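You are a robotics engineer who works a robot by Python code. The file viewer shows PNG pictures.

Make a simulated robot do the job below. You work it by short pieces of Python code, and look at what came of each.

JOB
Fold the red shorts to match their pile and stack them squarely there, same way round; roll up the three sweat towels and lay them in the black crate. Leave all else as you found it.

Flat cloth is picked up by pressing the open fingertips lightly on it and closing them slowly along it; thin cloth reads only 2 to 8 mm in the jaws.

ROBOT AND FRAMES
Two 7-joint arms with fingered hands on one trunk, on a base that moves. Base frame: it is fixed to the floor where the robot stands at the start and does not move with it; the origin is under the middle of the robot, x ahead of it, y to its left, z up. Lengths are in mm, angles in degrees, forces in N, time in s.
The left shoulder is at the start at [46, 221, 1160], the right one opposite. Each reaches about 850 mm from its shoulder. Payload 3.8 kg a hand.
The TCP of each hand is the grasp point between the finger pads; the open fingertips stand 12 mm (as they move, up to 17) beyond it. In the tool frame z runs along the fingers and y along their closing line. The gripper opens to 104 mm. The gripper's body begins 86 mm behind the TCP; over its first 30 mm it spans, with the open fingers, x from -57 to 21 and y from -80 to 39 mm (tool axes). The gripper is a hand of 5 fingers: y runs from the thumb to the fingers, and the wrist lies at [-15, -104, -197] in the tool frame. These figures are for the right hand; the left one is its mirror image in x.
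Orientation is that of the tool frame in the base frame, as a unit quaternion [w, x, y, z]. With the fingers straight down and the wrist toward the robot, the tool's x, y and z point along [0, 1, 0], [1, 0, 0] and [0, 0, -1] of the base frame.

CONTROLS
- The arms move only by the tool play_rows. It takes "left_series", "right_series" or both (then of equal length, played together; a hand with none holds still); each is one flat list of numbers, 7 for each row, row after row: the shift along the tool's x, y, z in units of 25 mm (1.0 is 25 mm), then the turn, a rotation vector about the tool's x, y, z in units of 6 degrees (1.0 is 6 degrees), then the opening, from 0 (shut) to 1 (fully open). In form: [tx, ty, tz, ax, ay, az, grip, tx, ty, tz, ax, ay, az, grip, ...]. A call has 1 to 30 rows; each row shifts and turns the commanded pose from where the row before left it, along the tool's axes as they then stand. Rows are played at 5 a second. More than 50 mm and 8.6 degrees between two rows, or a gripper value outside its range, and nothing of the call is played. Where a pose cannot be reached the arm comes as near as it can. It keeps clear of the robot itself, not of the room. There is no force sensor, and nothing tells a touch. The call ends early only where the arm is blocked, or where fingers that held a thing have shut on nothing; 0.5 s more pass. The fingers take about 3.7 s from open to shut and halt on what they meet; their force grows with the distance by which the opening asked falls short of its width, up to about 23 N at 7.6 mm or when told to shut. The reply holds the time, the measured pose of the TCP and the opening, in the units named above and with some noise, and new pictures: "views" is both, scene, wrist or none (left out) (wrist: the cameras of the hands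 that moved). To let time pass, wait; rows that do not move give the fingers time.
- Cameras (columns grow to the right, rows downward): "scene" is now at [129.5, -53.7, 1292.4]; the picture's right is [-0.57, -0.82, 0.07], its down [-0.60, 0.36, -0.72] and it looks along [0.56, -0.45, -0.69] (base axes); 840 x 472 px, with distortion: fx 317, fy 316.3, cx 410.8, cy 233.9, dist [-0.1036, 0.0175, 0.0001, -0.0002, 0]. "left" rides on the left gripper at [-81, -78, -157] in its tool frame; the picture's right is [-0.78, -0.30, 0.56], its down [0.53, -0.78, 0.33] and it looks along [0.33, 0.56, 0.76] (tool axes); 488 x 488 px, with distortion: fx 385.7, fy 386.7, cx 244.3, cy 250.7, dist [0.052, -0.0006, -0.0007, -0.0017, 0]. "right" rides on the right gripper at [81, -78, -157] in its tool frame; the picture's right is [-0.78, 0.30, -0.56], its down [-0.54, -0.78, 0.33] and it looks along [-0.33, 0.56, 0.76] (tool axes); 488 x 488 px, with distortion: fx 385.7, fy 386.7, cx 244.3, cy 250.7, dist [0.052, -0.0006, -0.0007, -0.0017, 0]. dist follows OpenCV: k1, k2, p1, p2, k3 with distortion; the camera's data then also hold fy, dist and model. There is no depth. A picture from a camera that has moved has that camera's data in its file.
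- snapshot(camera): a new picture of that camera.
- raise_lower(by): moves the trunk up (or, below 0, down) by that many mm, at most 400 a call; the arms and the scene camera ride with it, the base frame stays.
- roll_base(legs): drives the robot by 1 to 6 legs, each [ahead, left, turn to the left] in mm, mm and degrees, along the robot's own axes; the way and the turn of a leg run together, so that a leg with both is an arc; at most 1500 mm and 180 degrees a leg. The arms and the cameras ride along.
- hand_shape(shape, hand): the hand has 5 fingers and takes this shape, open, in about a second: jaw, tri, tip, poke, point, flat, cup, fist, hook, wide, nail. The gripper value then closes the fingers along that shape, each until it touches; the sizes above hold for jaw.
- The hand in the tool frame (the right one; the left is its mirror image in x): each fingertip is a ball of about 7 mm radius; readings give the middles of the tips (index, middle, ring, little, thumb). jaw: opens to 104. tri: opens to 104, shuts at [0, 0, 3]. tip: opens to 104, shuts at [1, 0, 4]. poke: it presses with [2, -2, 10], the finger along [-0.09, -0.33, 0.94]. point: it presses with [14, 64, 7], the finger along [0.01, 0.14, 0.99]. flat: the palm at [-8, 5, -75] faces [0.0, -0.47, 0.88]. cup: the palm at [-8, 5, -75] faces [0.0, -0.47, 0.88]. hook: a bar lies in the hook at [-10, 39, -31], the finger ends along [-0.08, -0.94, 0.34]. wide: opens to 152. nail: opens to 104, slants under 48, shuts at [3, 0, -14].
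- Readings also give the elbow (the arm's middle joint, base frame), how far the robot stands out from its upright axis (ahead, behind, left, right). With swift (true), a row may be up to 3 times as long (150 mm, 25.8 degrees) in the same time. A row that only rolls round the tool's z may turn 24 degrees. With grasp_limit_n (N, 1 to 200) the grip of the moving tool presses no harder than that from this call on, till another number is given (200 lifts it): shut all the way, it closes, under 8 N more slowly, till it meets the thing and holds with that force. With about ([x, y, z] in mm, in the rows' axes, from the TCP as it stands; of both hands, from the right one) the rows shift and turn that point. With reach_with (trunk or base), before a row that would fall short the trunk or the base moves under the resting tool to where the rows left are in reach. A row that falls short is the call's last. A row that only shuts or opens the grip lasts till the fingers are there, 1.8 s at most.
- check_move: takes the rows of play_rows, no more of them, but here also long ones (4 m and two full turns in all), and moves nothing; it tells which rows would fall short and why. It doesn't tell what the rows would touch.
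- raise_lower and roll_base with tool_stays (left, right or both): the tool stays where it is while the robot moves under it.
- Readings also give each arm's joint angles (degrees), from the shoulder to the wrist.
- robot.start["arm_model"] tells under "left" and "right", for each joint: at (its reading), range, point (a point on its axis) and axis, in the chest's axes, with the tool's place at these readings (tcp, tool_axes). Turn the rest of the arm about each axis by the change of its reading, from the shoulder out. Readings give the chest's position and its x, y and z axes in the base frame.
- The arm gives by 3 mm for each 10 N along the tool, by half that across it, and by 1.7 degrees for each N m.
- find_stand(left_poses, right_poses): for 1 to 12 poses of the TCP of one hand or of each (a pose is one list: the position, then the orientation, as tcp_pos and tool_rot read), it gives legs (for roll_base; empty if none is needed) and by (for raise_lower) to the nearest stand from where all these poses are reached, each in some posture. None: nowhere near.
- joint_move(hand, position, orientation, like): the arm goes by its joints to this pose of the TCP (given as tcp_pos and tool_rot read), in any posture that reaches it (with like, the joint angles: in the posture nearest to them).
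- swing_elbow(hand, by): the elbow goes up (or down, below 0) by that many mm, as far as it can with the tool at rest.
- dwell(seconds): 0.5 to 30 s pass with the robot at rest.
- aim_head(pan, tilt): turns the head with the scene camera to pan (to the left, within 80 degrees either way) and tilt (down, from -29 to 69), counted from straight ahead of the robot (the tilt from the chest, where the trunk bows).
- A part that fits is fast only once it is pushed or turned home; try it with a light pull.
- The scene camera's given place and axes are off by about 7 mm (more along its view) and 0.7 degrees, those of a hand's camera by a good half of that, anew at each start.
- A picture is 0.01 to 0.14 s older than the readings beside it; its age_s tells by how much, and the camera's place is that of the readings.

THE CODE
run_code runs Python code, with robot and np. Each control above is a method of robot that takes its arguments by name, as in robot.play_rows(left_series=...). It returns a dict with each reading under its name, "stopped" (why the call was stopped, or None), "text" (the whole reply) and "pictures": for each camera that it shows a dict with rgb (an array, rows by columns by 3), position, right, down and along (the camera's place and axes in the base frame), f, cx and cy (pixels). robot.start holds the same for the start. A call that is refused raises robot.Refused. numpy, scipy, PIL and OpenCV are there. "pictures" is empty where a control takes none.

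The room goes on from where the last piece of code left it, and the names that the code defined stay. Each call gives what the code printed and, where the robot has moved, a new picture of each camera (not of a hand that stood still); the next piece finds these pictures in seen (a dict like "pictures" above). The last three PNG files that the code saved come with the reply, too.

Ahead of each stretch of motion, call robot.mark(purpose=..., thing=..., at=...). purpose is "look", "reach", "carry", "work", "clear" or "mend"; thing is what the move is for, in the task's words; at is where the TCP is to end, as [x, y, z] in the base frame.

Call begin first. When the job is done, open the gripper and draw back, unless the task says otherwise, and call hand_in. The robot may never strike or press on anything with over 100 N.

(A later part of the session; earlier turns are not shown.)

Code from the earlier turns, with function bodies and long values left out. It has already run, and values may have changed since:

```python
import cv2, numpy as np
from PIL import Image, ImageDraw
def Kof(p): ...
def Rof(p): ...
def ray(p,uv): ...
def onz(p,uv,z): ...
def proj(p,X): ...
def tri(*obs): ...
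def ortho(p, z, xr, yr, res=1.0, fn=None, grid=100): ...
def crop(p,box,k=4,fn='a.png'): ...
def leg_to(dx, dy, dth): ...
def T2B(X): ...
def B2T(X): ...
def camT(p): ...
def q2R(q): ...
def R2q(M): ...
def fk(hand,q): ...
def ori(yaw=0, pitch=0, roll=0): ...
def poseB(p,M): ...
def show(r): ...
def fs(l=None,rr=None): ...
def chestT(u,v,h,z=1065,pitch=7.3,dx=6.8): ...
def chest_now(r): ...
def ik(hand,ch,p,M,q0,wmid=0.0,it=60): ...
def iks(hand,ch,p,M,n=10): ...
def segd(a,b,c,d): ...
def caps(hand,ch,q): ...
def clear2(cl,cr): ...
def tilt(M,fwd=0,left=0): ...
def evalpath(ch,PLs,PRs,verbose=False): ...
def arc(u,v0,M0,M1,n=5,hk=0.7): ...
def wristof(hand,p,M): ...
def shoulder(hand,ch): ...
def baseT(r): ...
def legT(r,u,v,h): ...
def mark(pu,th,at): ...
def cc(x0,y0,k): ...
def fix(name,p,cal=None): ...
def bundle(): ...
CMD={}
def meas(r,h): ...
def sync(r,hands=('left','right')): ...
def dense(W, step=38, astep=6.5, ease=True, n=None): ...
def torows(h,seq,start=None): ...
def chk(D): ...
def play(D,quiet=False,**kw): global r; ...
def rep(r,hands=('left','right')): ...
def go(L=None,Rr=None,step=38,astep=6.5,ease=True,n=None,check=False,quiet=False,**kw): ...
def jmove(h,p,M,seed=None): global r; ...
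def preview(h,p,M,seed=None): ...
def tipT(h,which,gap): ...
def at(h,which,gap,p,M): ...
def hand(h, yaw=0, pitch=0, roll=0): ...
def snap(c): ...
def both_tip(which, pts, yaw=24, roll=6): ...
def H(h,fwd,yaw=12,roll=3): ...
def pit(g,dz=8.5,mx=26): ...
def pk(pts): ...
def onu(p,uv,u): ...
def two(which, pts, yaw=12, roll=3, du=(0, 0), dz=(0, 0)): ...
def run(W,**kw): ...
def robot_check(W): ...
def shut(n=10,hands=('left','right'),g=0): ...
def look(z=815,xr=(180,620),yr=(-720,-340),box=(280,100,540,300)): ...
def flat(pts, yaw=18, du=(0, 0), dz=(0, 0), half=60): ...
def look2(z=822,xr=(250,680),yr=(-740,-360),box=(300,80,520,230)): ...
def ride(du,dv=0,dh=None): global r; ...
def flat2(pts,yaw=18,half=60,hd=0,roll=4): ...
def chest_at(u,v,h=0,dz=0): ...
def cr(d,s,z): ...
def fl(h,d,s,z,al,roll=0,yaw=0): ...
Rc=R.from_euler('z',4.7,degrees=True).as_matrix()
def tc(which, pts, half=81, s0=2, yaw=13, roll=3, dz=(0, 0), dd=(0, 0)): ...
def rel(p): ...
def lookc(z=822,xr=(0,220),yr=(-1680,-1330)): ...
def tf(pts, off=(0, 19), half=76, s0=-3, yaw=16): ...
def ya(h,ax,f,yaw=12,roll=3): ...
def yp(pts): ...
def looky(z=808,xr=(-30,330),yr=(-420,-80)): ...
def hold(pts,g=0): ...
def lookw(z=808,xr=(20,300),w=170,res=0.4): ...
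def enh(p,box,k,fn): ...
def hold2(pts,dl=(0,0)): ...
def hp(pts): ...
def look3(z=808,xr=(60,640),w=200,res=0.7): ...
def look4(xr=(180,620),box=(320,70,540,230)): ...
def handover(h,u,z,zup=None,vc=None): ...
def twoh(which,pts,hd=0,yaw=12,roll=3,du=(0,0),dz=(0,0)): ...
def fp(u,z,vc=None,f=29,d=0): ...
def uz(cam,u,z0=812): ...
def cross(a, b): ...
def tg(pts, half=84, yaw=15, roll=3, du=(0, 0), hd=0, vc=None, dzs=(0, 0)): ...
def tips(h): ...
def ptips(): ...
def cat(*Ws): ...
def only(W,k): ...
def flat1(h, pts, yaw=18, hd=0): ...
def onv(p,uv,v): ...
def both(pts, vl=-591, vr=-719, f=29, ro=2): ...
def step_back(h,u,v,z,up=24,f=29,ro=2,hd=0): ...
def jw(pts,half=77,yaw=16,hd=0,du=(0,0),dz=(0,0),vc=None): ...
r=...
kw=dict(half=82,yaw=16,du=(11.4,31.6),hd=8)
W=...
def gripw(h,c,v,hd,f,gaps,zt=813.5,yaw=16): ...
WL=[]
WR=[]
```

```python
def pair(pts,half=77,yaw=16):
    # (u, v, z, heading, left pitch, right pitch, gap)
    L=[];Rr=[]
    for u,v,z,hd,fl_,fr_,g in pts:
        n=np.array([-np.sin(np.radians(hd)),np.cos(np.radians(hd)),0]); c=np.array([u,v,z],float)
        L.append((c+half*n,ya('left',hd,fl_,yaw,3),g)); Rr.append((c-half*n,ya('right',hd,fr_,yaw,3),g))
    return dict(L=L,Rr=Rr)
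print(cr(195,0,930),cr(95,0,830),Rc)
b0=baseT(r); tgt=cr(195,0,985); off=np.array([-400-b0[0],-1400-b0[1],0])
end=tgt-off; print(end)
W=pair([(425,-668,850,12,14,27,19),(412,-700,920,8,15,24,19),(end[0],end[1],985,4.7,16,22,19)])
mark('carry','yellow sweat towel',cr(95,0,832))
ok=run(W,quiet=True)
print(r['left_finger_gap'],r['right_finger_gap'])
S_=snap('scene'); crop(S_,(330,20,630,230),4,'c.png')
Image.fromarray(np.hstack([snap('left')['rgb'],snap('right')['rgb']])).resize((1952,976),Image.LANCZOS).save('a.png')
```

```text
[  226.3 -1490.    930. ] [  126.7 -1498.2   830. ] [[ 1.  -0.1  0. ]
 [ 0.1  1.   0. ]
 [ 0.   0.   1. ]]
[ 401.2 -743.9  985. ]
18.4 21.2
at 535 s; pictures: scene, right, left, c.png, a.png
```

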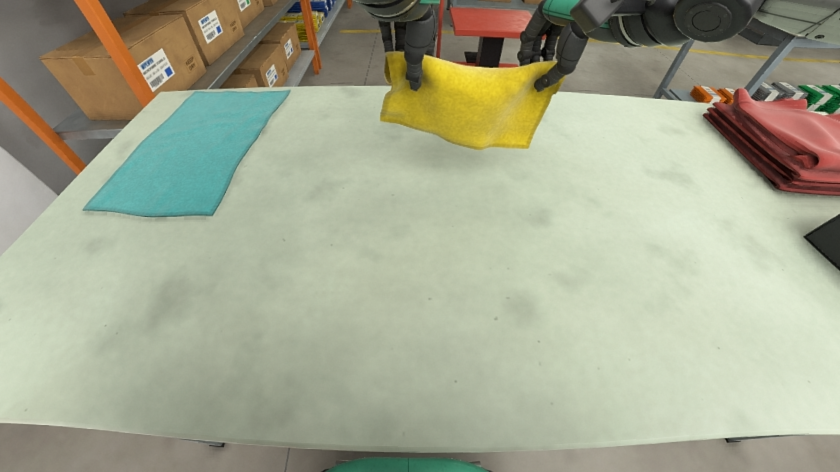

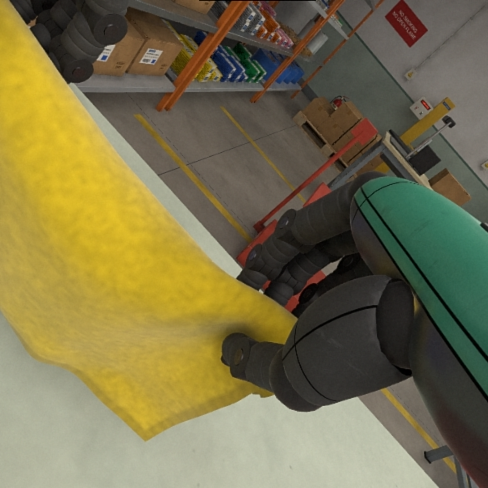

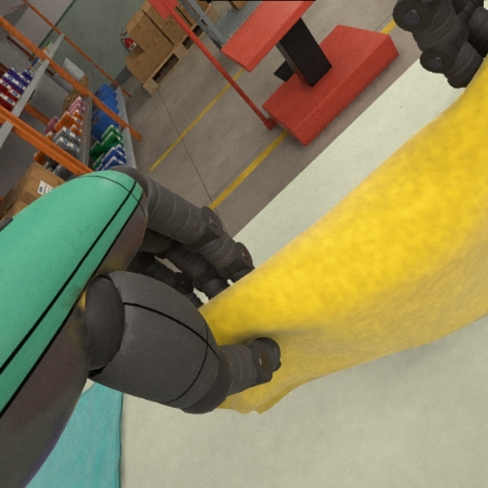

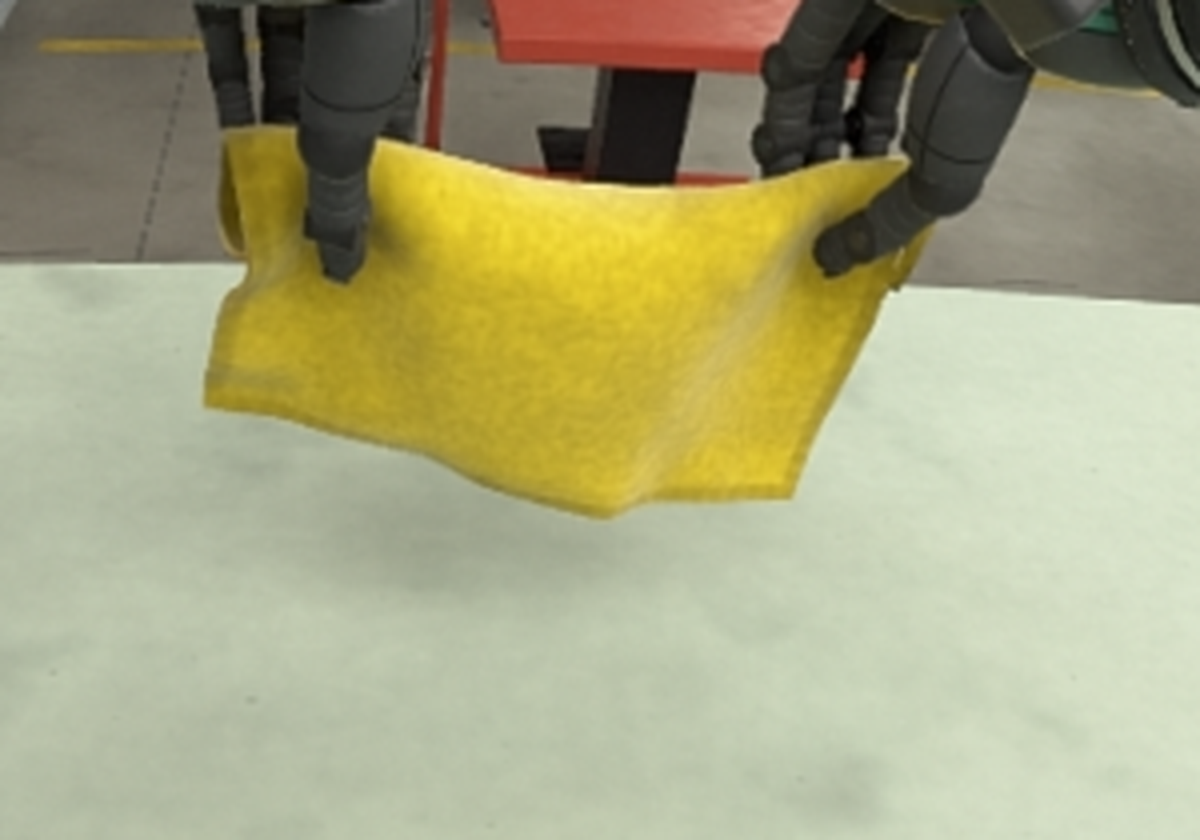

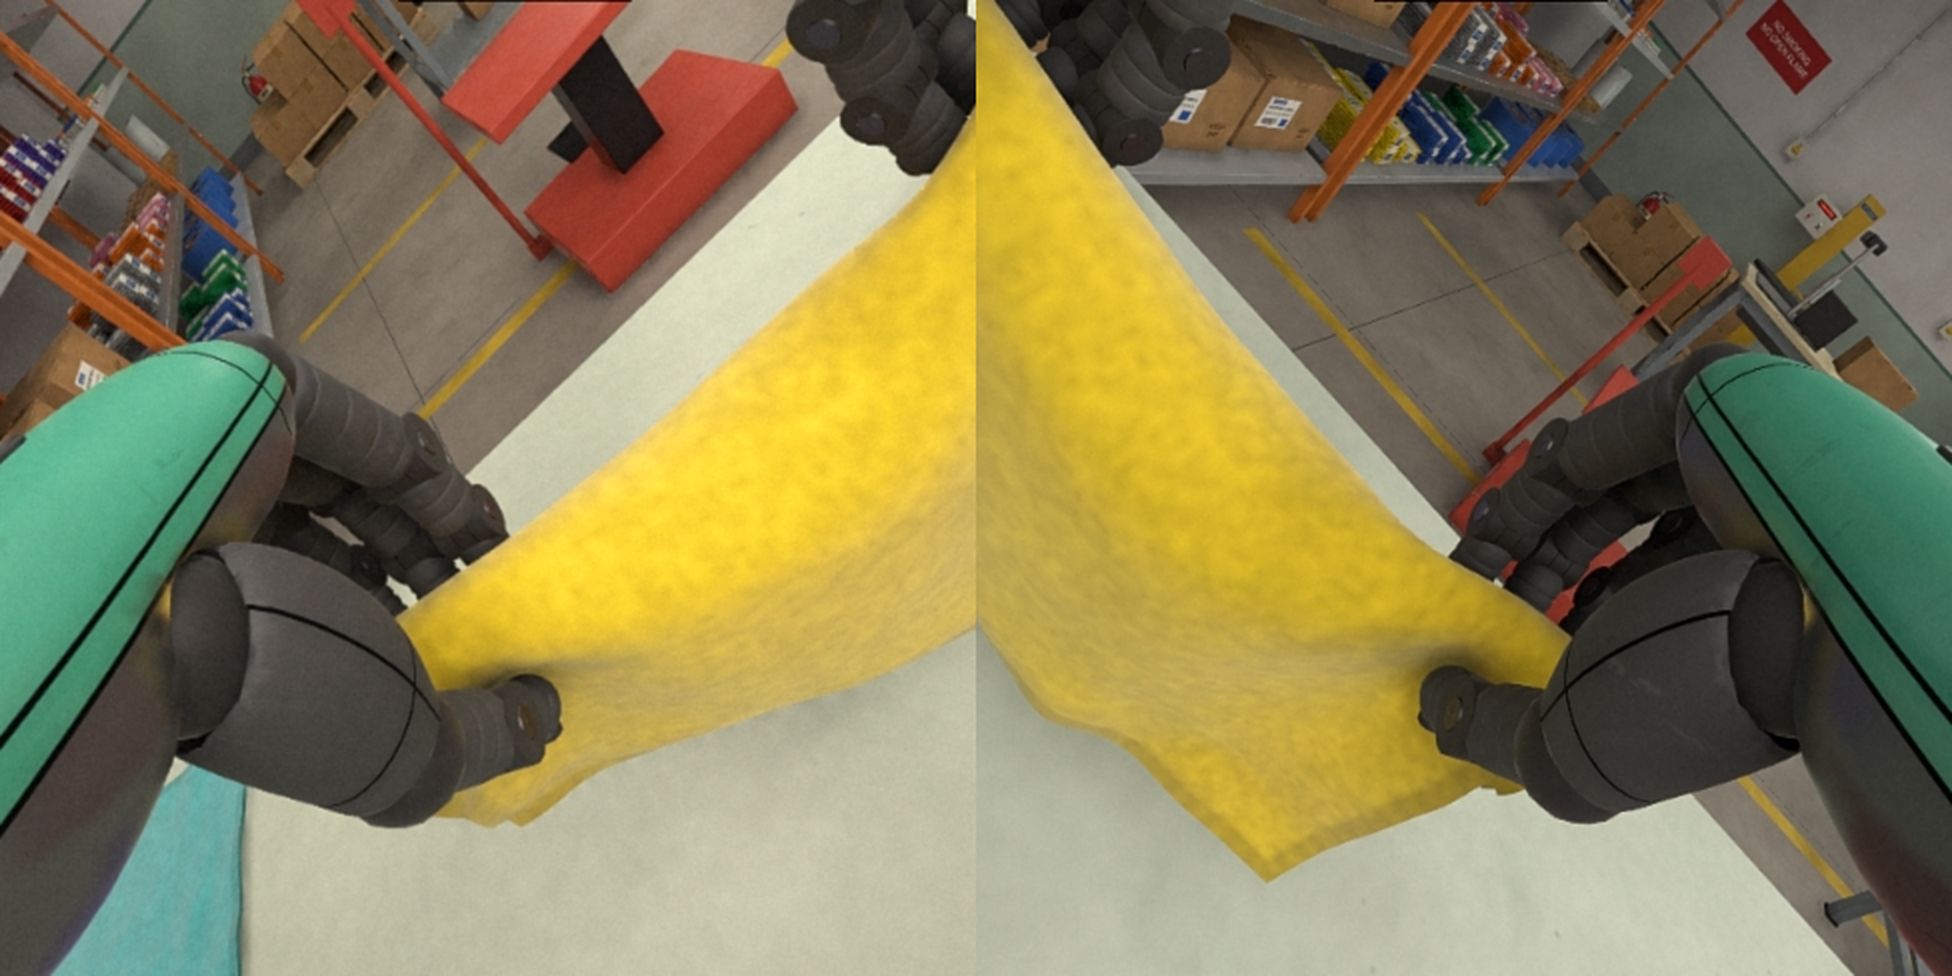

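```python
ok=run(pair([(end[0],end[1],1012,4.7,16,22,19)]),quiet=True)
r=robot.roll_base(legs=[legT(r,-400,-1400,0)]); sync(r); show(r)
print(rel(CMD['left'][0]),rel(CMD['right'][0]))
S_=snap('scene'); crop(S_,(300,40,660,330),4,'c.png')
Image.fromarray(np.hstack([snap('left')['rgb'],snap('right')['rgb']])).resize((1952,976),Image.LANCZOS).save('a.png')
```

```text
left [  223.5 -1408.   1011.5] gap 18.4 z [ 25.9  -2.5 -96.5] y [ 94.6 -19.3  25.9] q [143.0, 24.2, -112.3, 98.1, 73.4, -57.0, 71.5] elb [  -88.1 -1084.5  1207. ]
right [  236.  -1561.4  1011.1] gap 18.4 z [ 35.7   8.6 -93. ] y [86.3 35.  36.4] q [128.1, 59.5, -98.4, 109.1, 69.2, -48.4, 39.2] elb [ -151.5 -1858.5  1110. ]
base [ -397.9 -1397. ] -0.1 chest [ -351.8 -1400.4  1056.9] pitch 15.3 trunk [-137.0, 319.0] t 541.7 stopped None
[ 199.   82. 1012.] [ 199.  -72. 1011.]
at 542 s; pictures: scene, right, left, c.png, a.png
```

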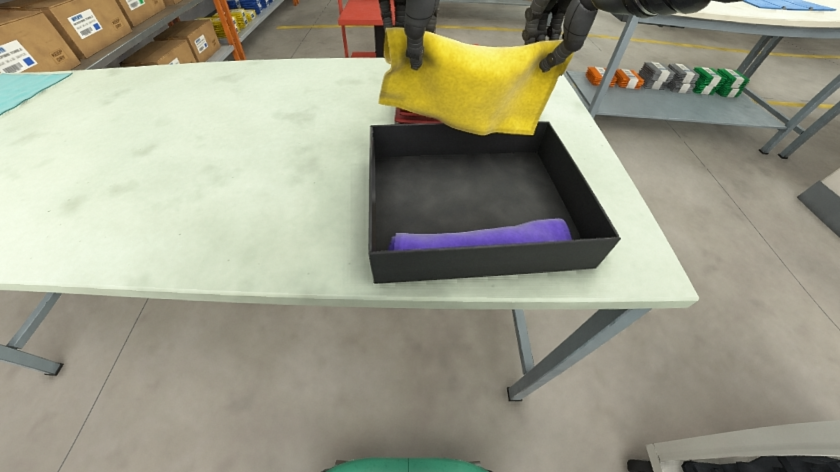

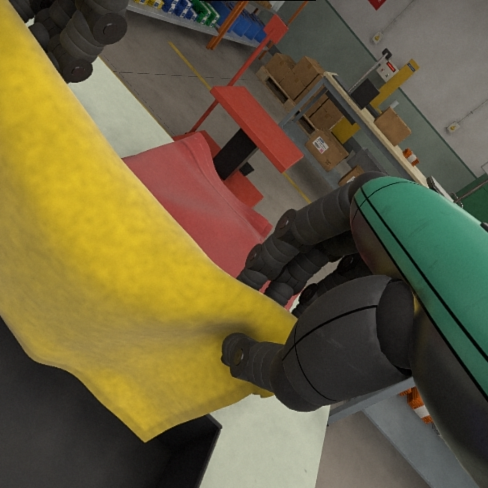

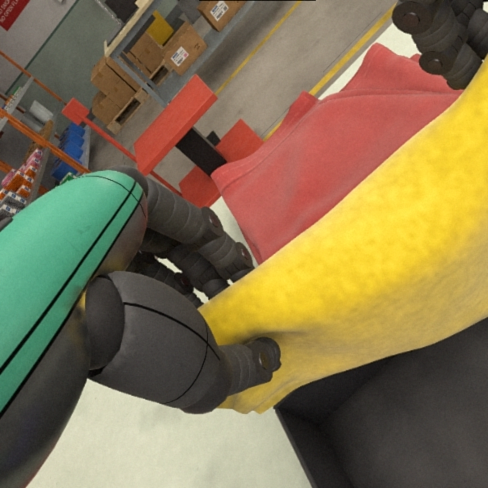

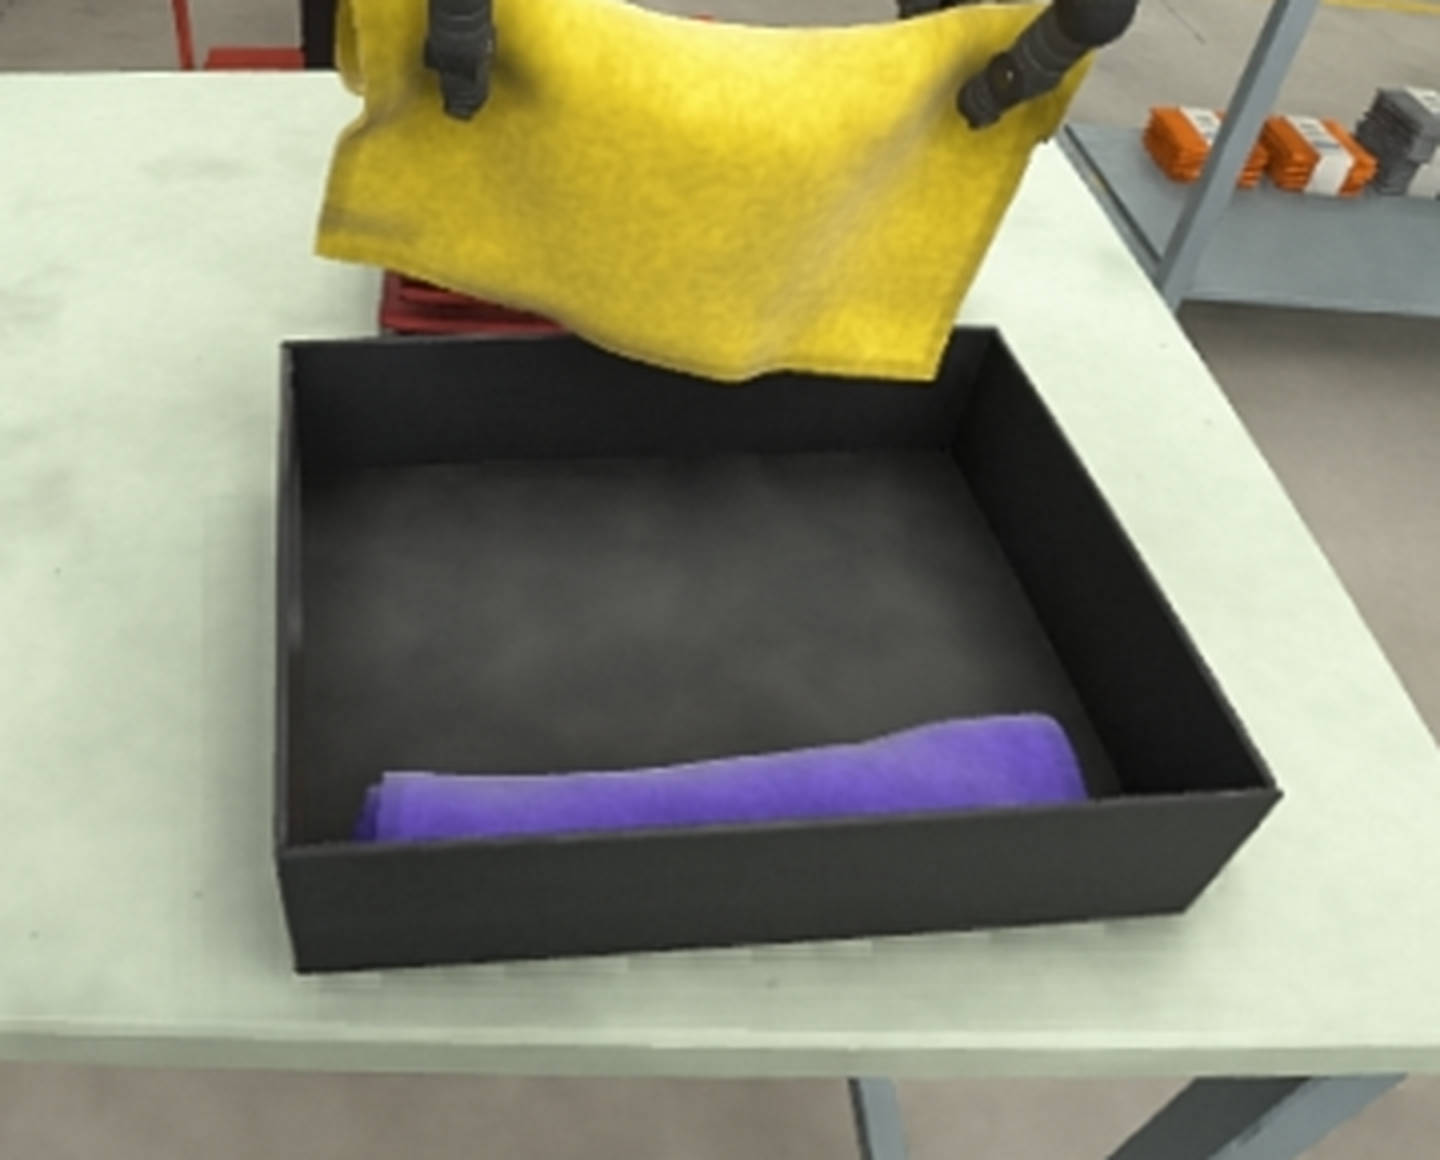

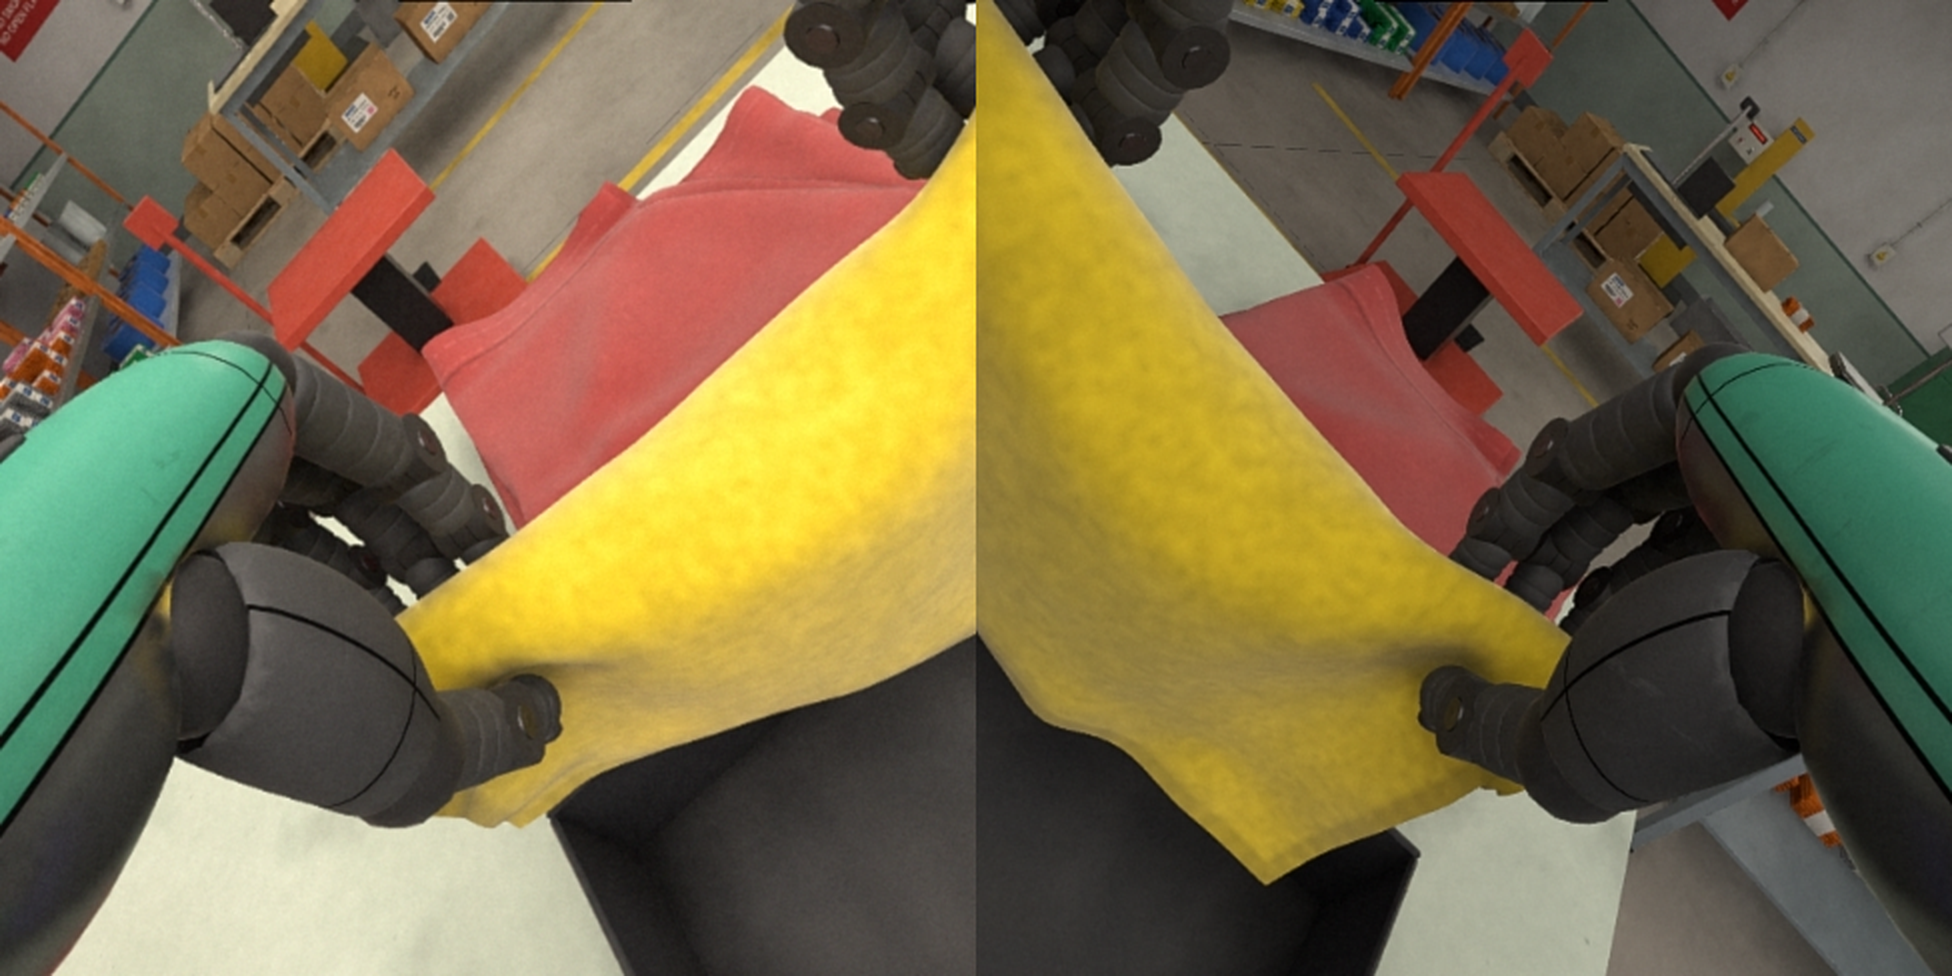

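```python
Sp=fix('scene',snap('scene')); Lp=fix('left',snap('left')); Rp=fix('right',snap('right'))
def c2(x,y): return (300+x/4-0.375,40+y/4-0.375)
for x,y in [(279,850),(1281,792),(283,343),(998,328)]: print(rel(onz(Sp,c2(x,y),875)))
print('far-left by left cam',rel(onz(Lp,(551/2,816/2),875)),'far-right by right cam',rel(onz(Rp,((1419-976)/2,853/2),875)))
X,e=tri((Sp,c2(936,379)),(Rp,((1267-976)/2,884/2))); print('right corner',rel(X),e)
X,e=tri((Sp,c2(316,252)),(Lp,(522/2,826/2))); print('left corner',rel(X),e)
X,e=tri((Sp,c2(738,381)),(Rp,((1050-976)/2,720/2))); print('mid',rel(X),e)
```

```text
[ -4. 152. 875.]
[  -4. -155.  875.]
[253. 153. 875.]
[ 252. -155.  875.]
far-left by left cam [249. 150. 875.] far-right by right cam [ 253. -154.  875.]
right corner [ 191. -100.  892.] [1.0, 1.0]
left corner [213. 134. 936.] [1.2, 1.2]
mid [180. -17. 900.] [1.1, 1.1]
at 542 s; pictures: none, as the robot has not moved
```

```python
def pc(pts,s0=2,half=77,dd=0):
    Q=[]
    for d,z,fl_,fr_,g in pts:
        p=cr(d,s0,z); Q.append((p[0],p[1],z,4.7,fl_,fr_,g))
    return pair(Q,half=half)
W=pc([(218,975,19,24,19),(218,940,21,25,19),(193,916,20,23,19),(162,888,14,15,19),(135,864,0,0,19)])
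mark('carry','yellow sweat towel',cr(95,0,832))
ok=run(W,step=26,quiet=True)
def lookd(z=815,dr=(-20,270)):
    S_=snap('scene'); crop(S_,(340,90,640,300),5,'c.png'); Lp=snap('left'); Rp=snap('right')
    Image.fromarray(np.hstack([Lp['rgb'],Rp['rgb']])).resize((1952,976),Image.LANCZOS).save('a.png')
    ims=[]
    for n,p in (('left',Lp),('right',Rp)):
        q=dict(fix(n,p)); q['position']=Rc.T@(np.array(q['position'])-cr(0,0,0))
        for k in ('right','down','along'): q[k]=Rc.T@np.array(q[k])
        ims.append(ortho(q,z,dr,(-175,175),0.38,None,50))
    Image.fromarray(np.hstack(ims)).save('b.png')
lookd()
```

```text
at 544 s; pictures: scene, right, left, c.png, a.png, b.png
```

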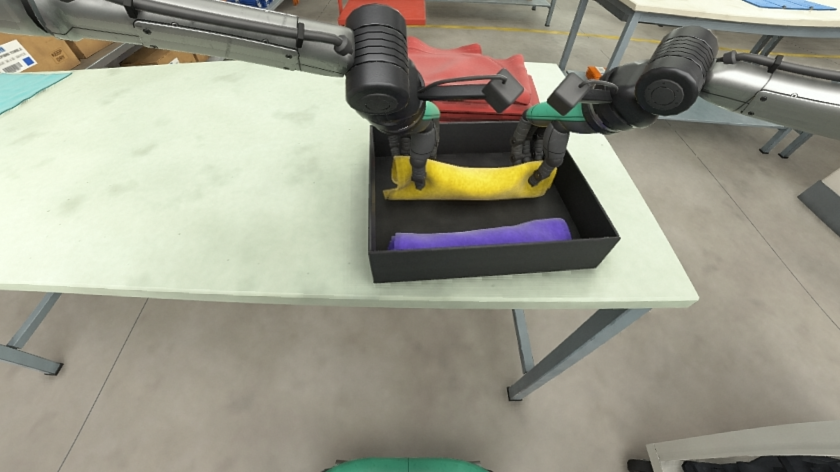

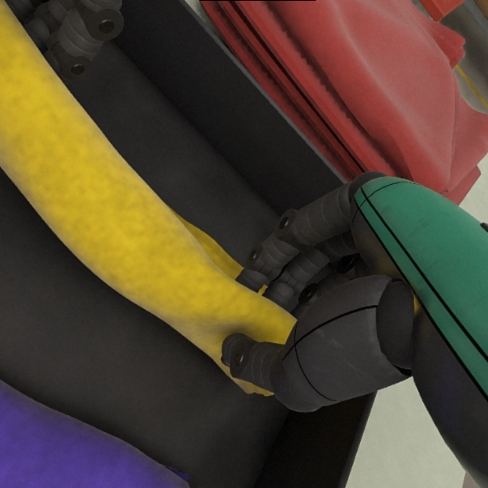

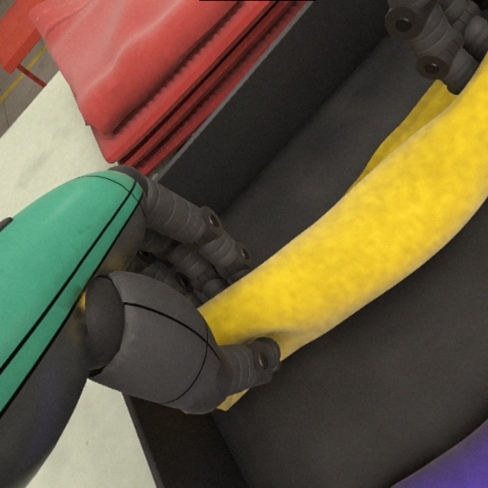

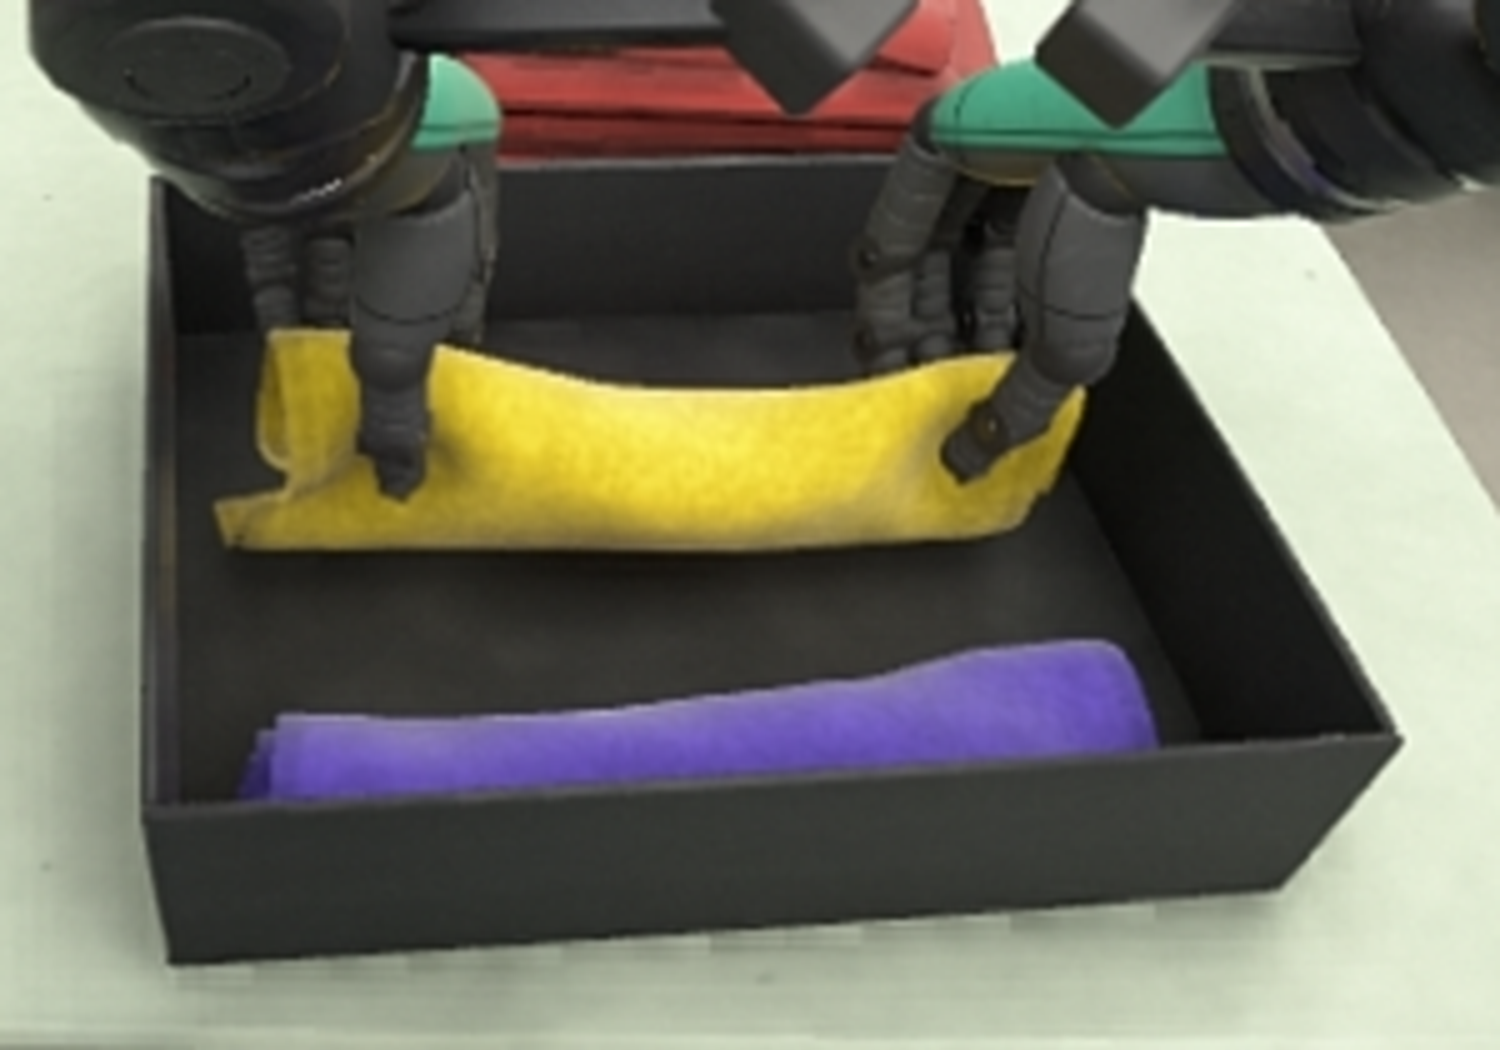

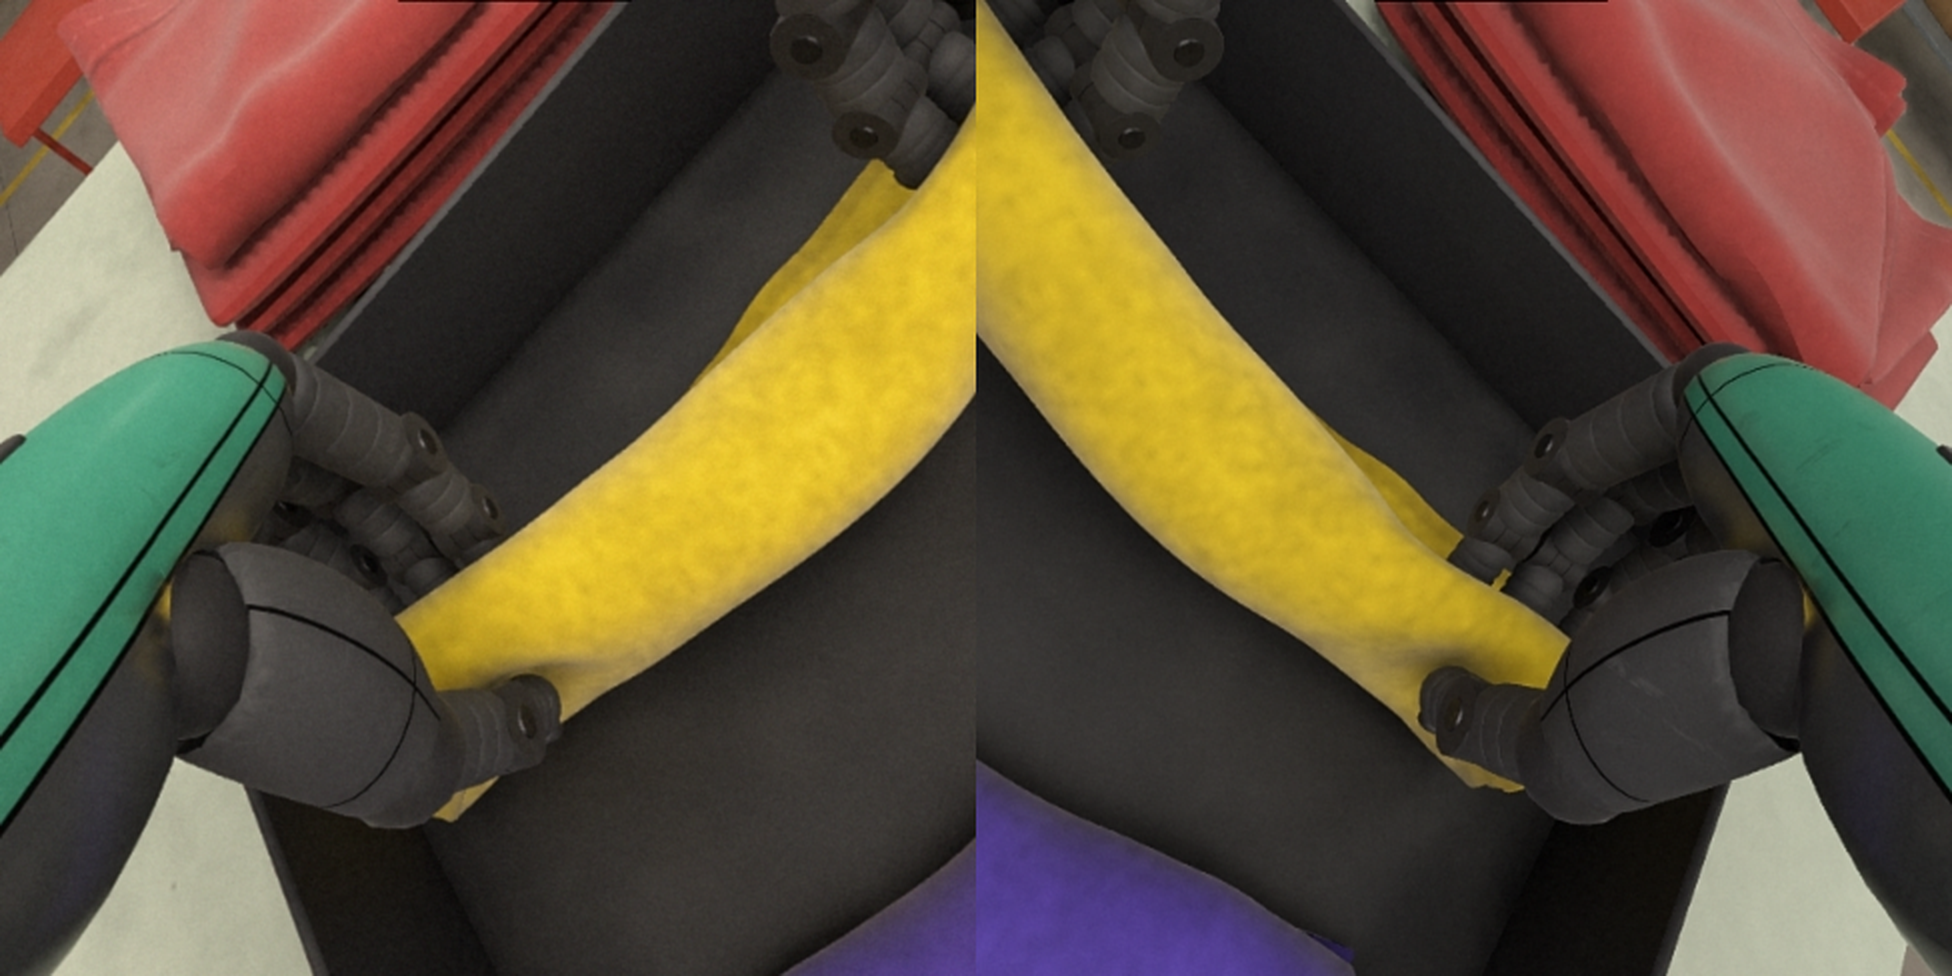

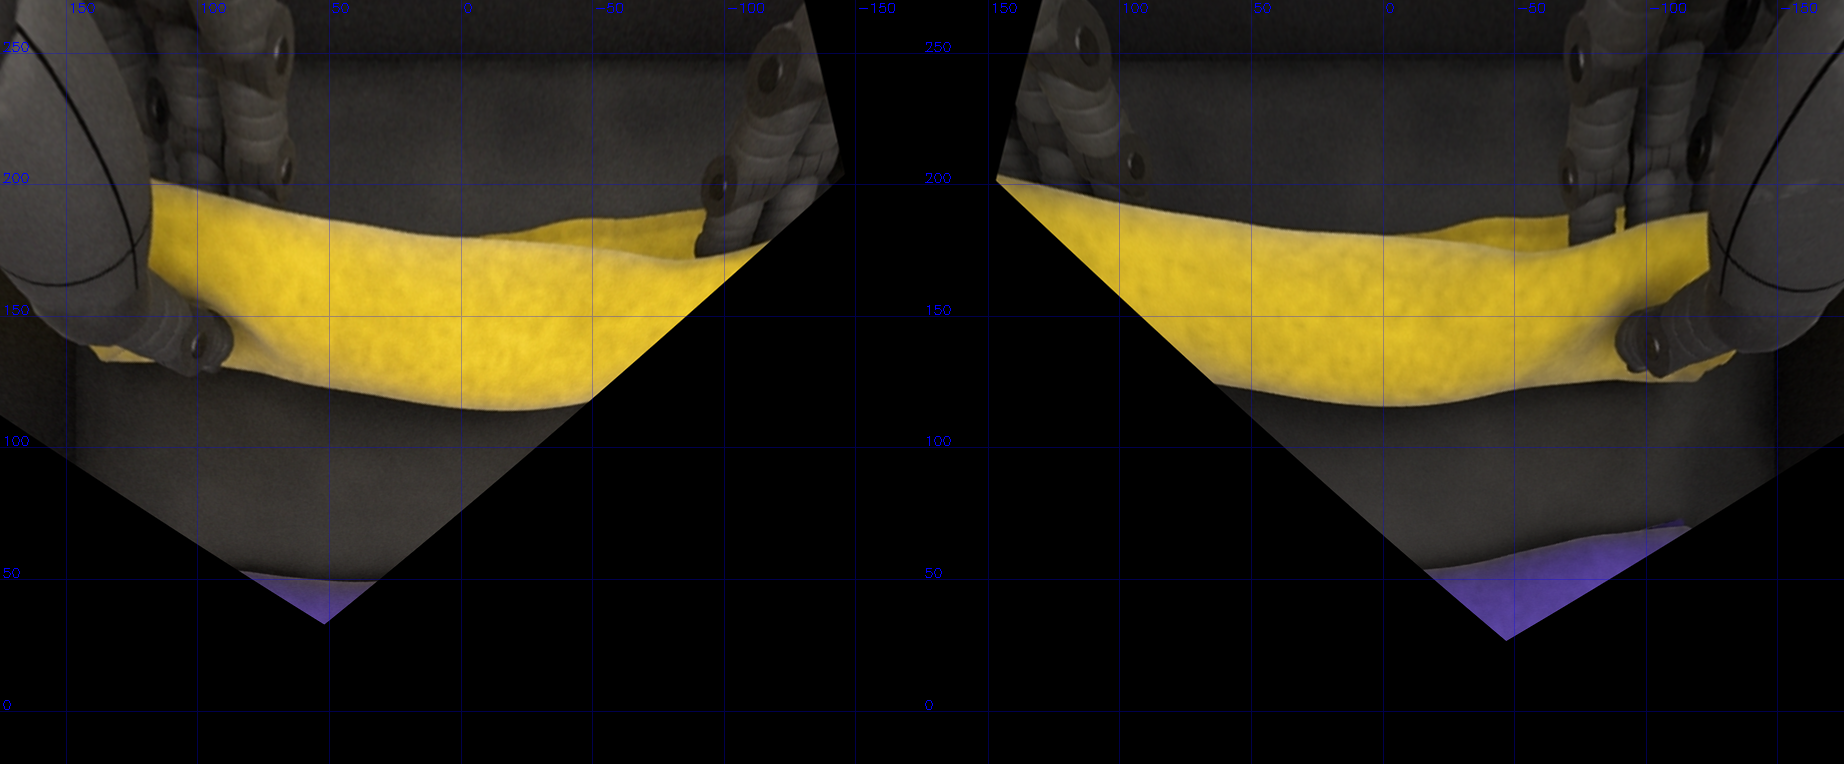

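```python
W=pc([(118,849,-18,-18,19),(104,839,-33,-34,19),(97,834,-43,-46,19)])
ok=run(W,step=26,quiet=True)
lookd(); print([rel(tips(h)[i]) for h in ('left','right') for i in (4,0,1)])
```

```text
[array([ 81.,  84., 845.]), array([105.,  68., 823.]), array([108.,  85., 819.]), array([ 85., -79., 846.]), array([105., -65., 826.]), array([106., -82., 823.])]
at 546 s; pictures: scene, right, left, c.png, a.png, b.png
```

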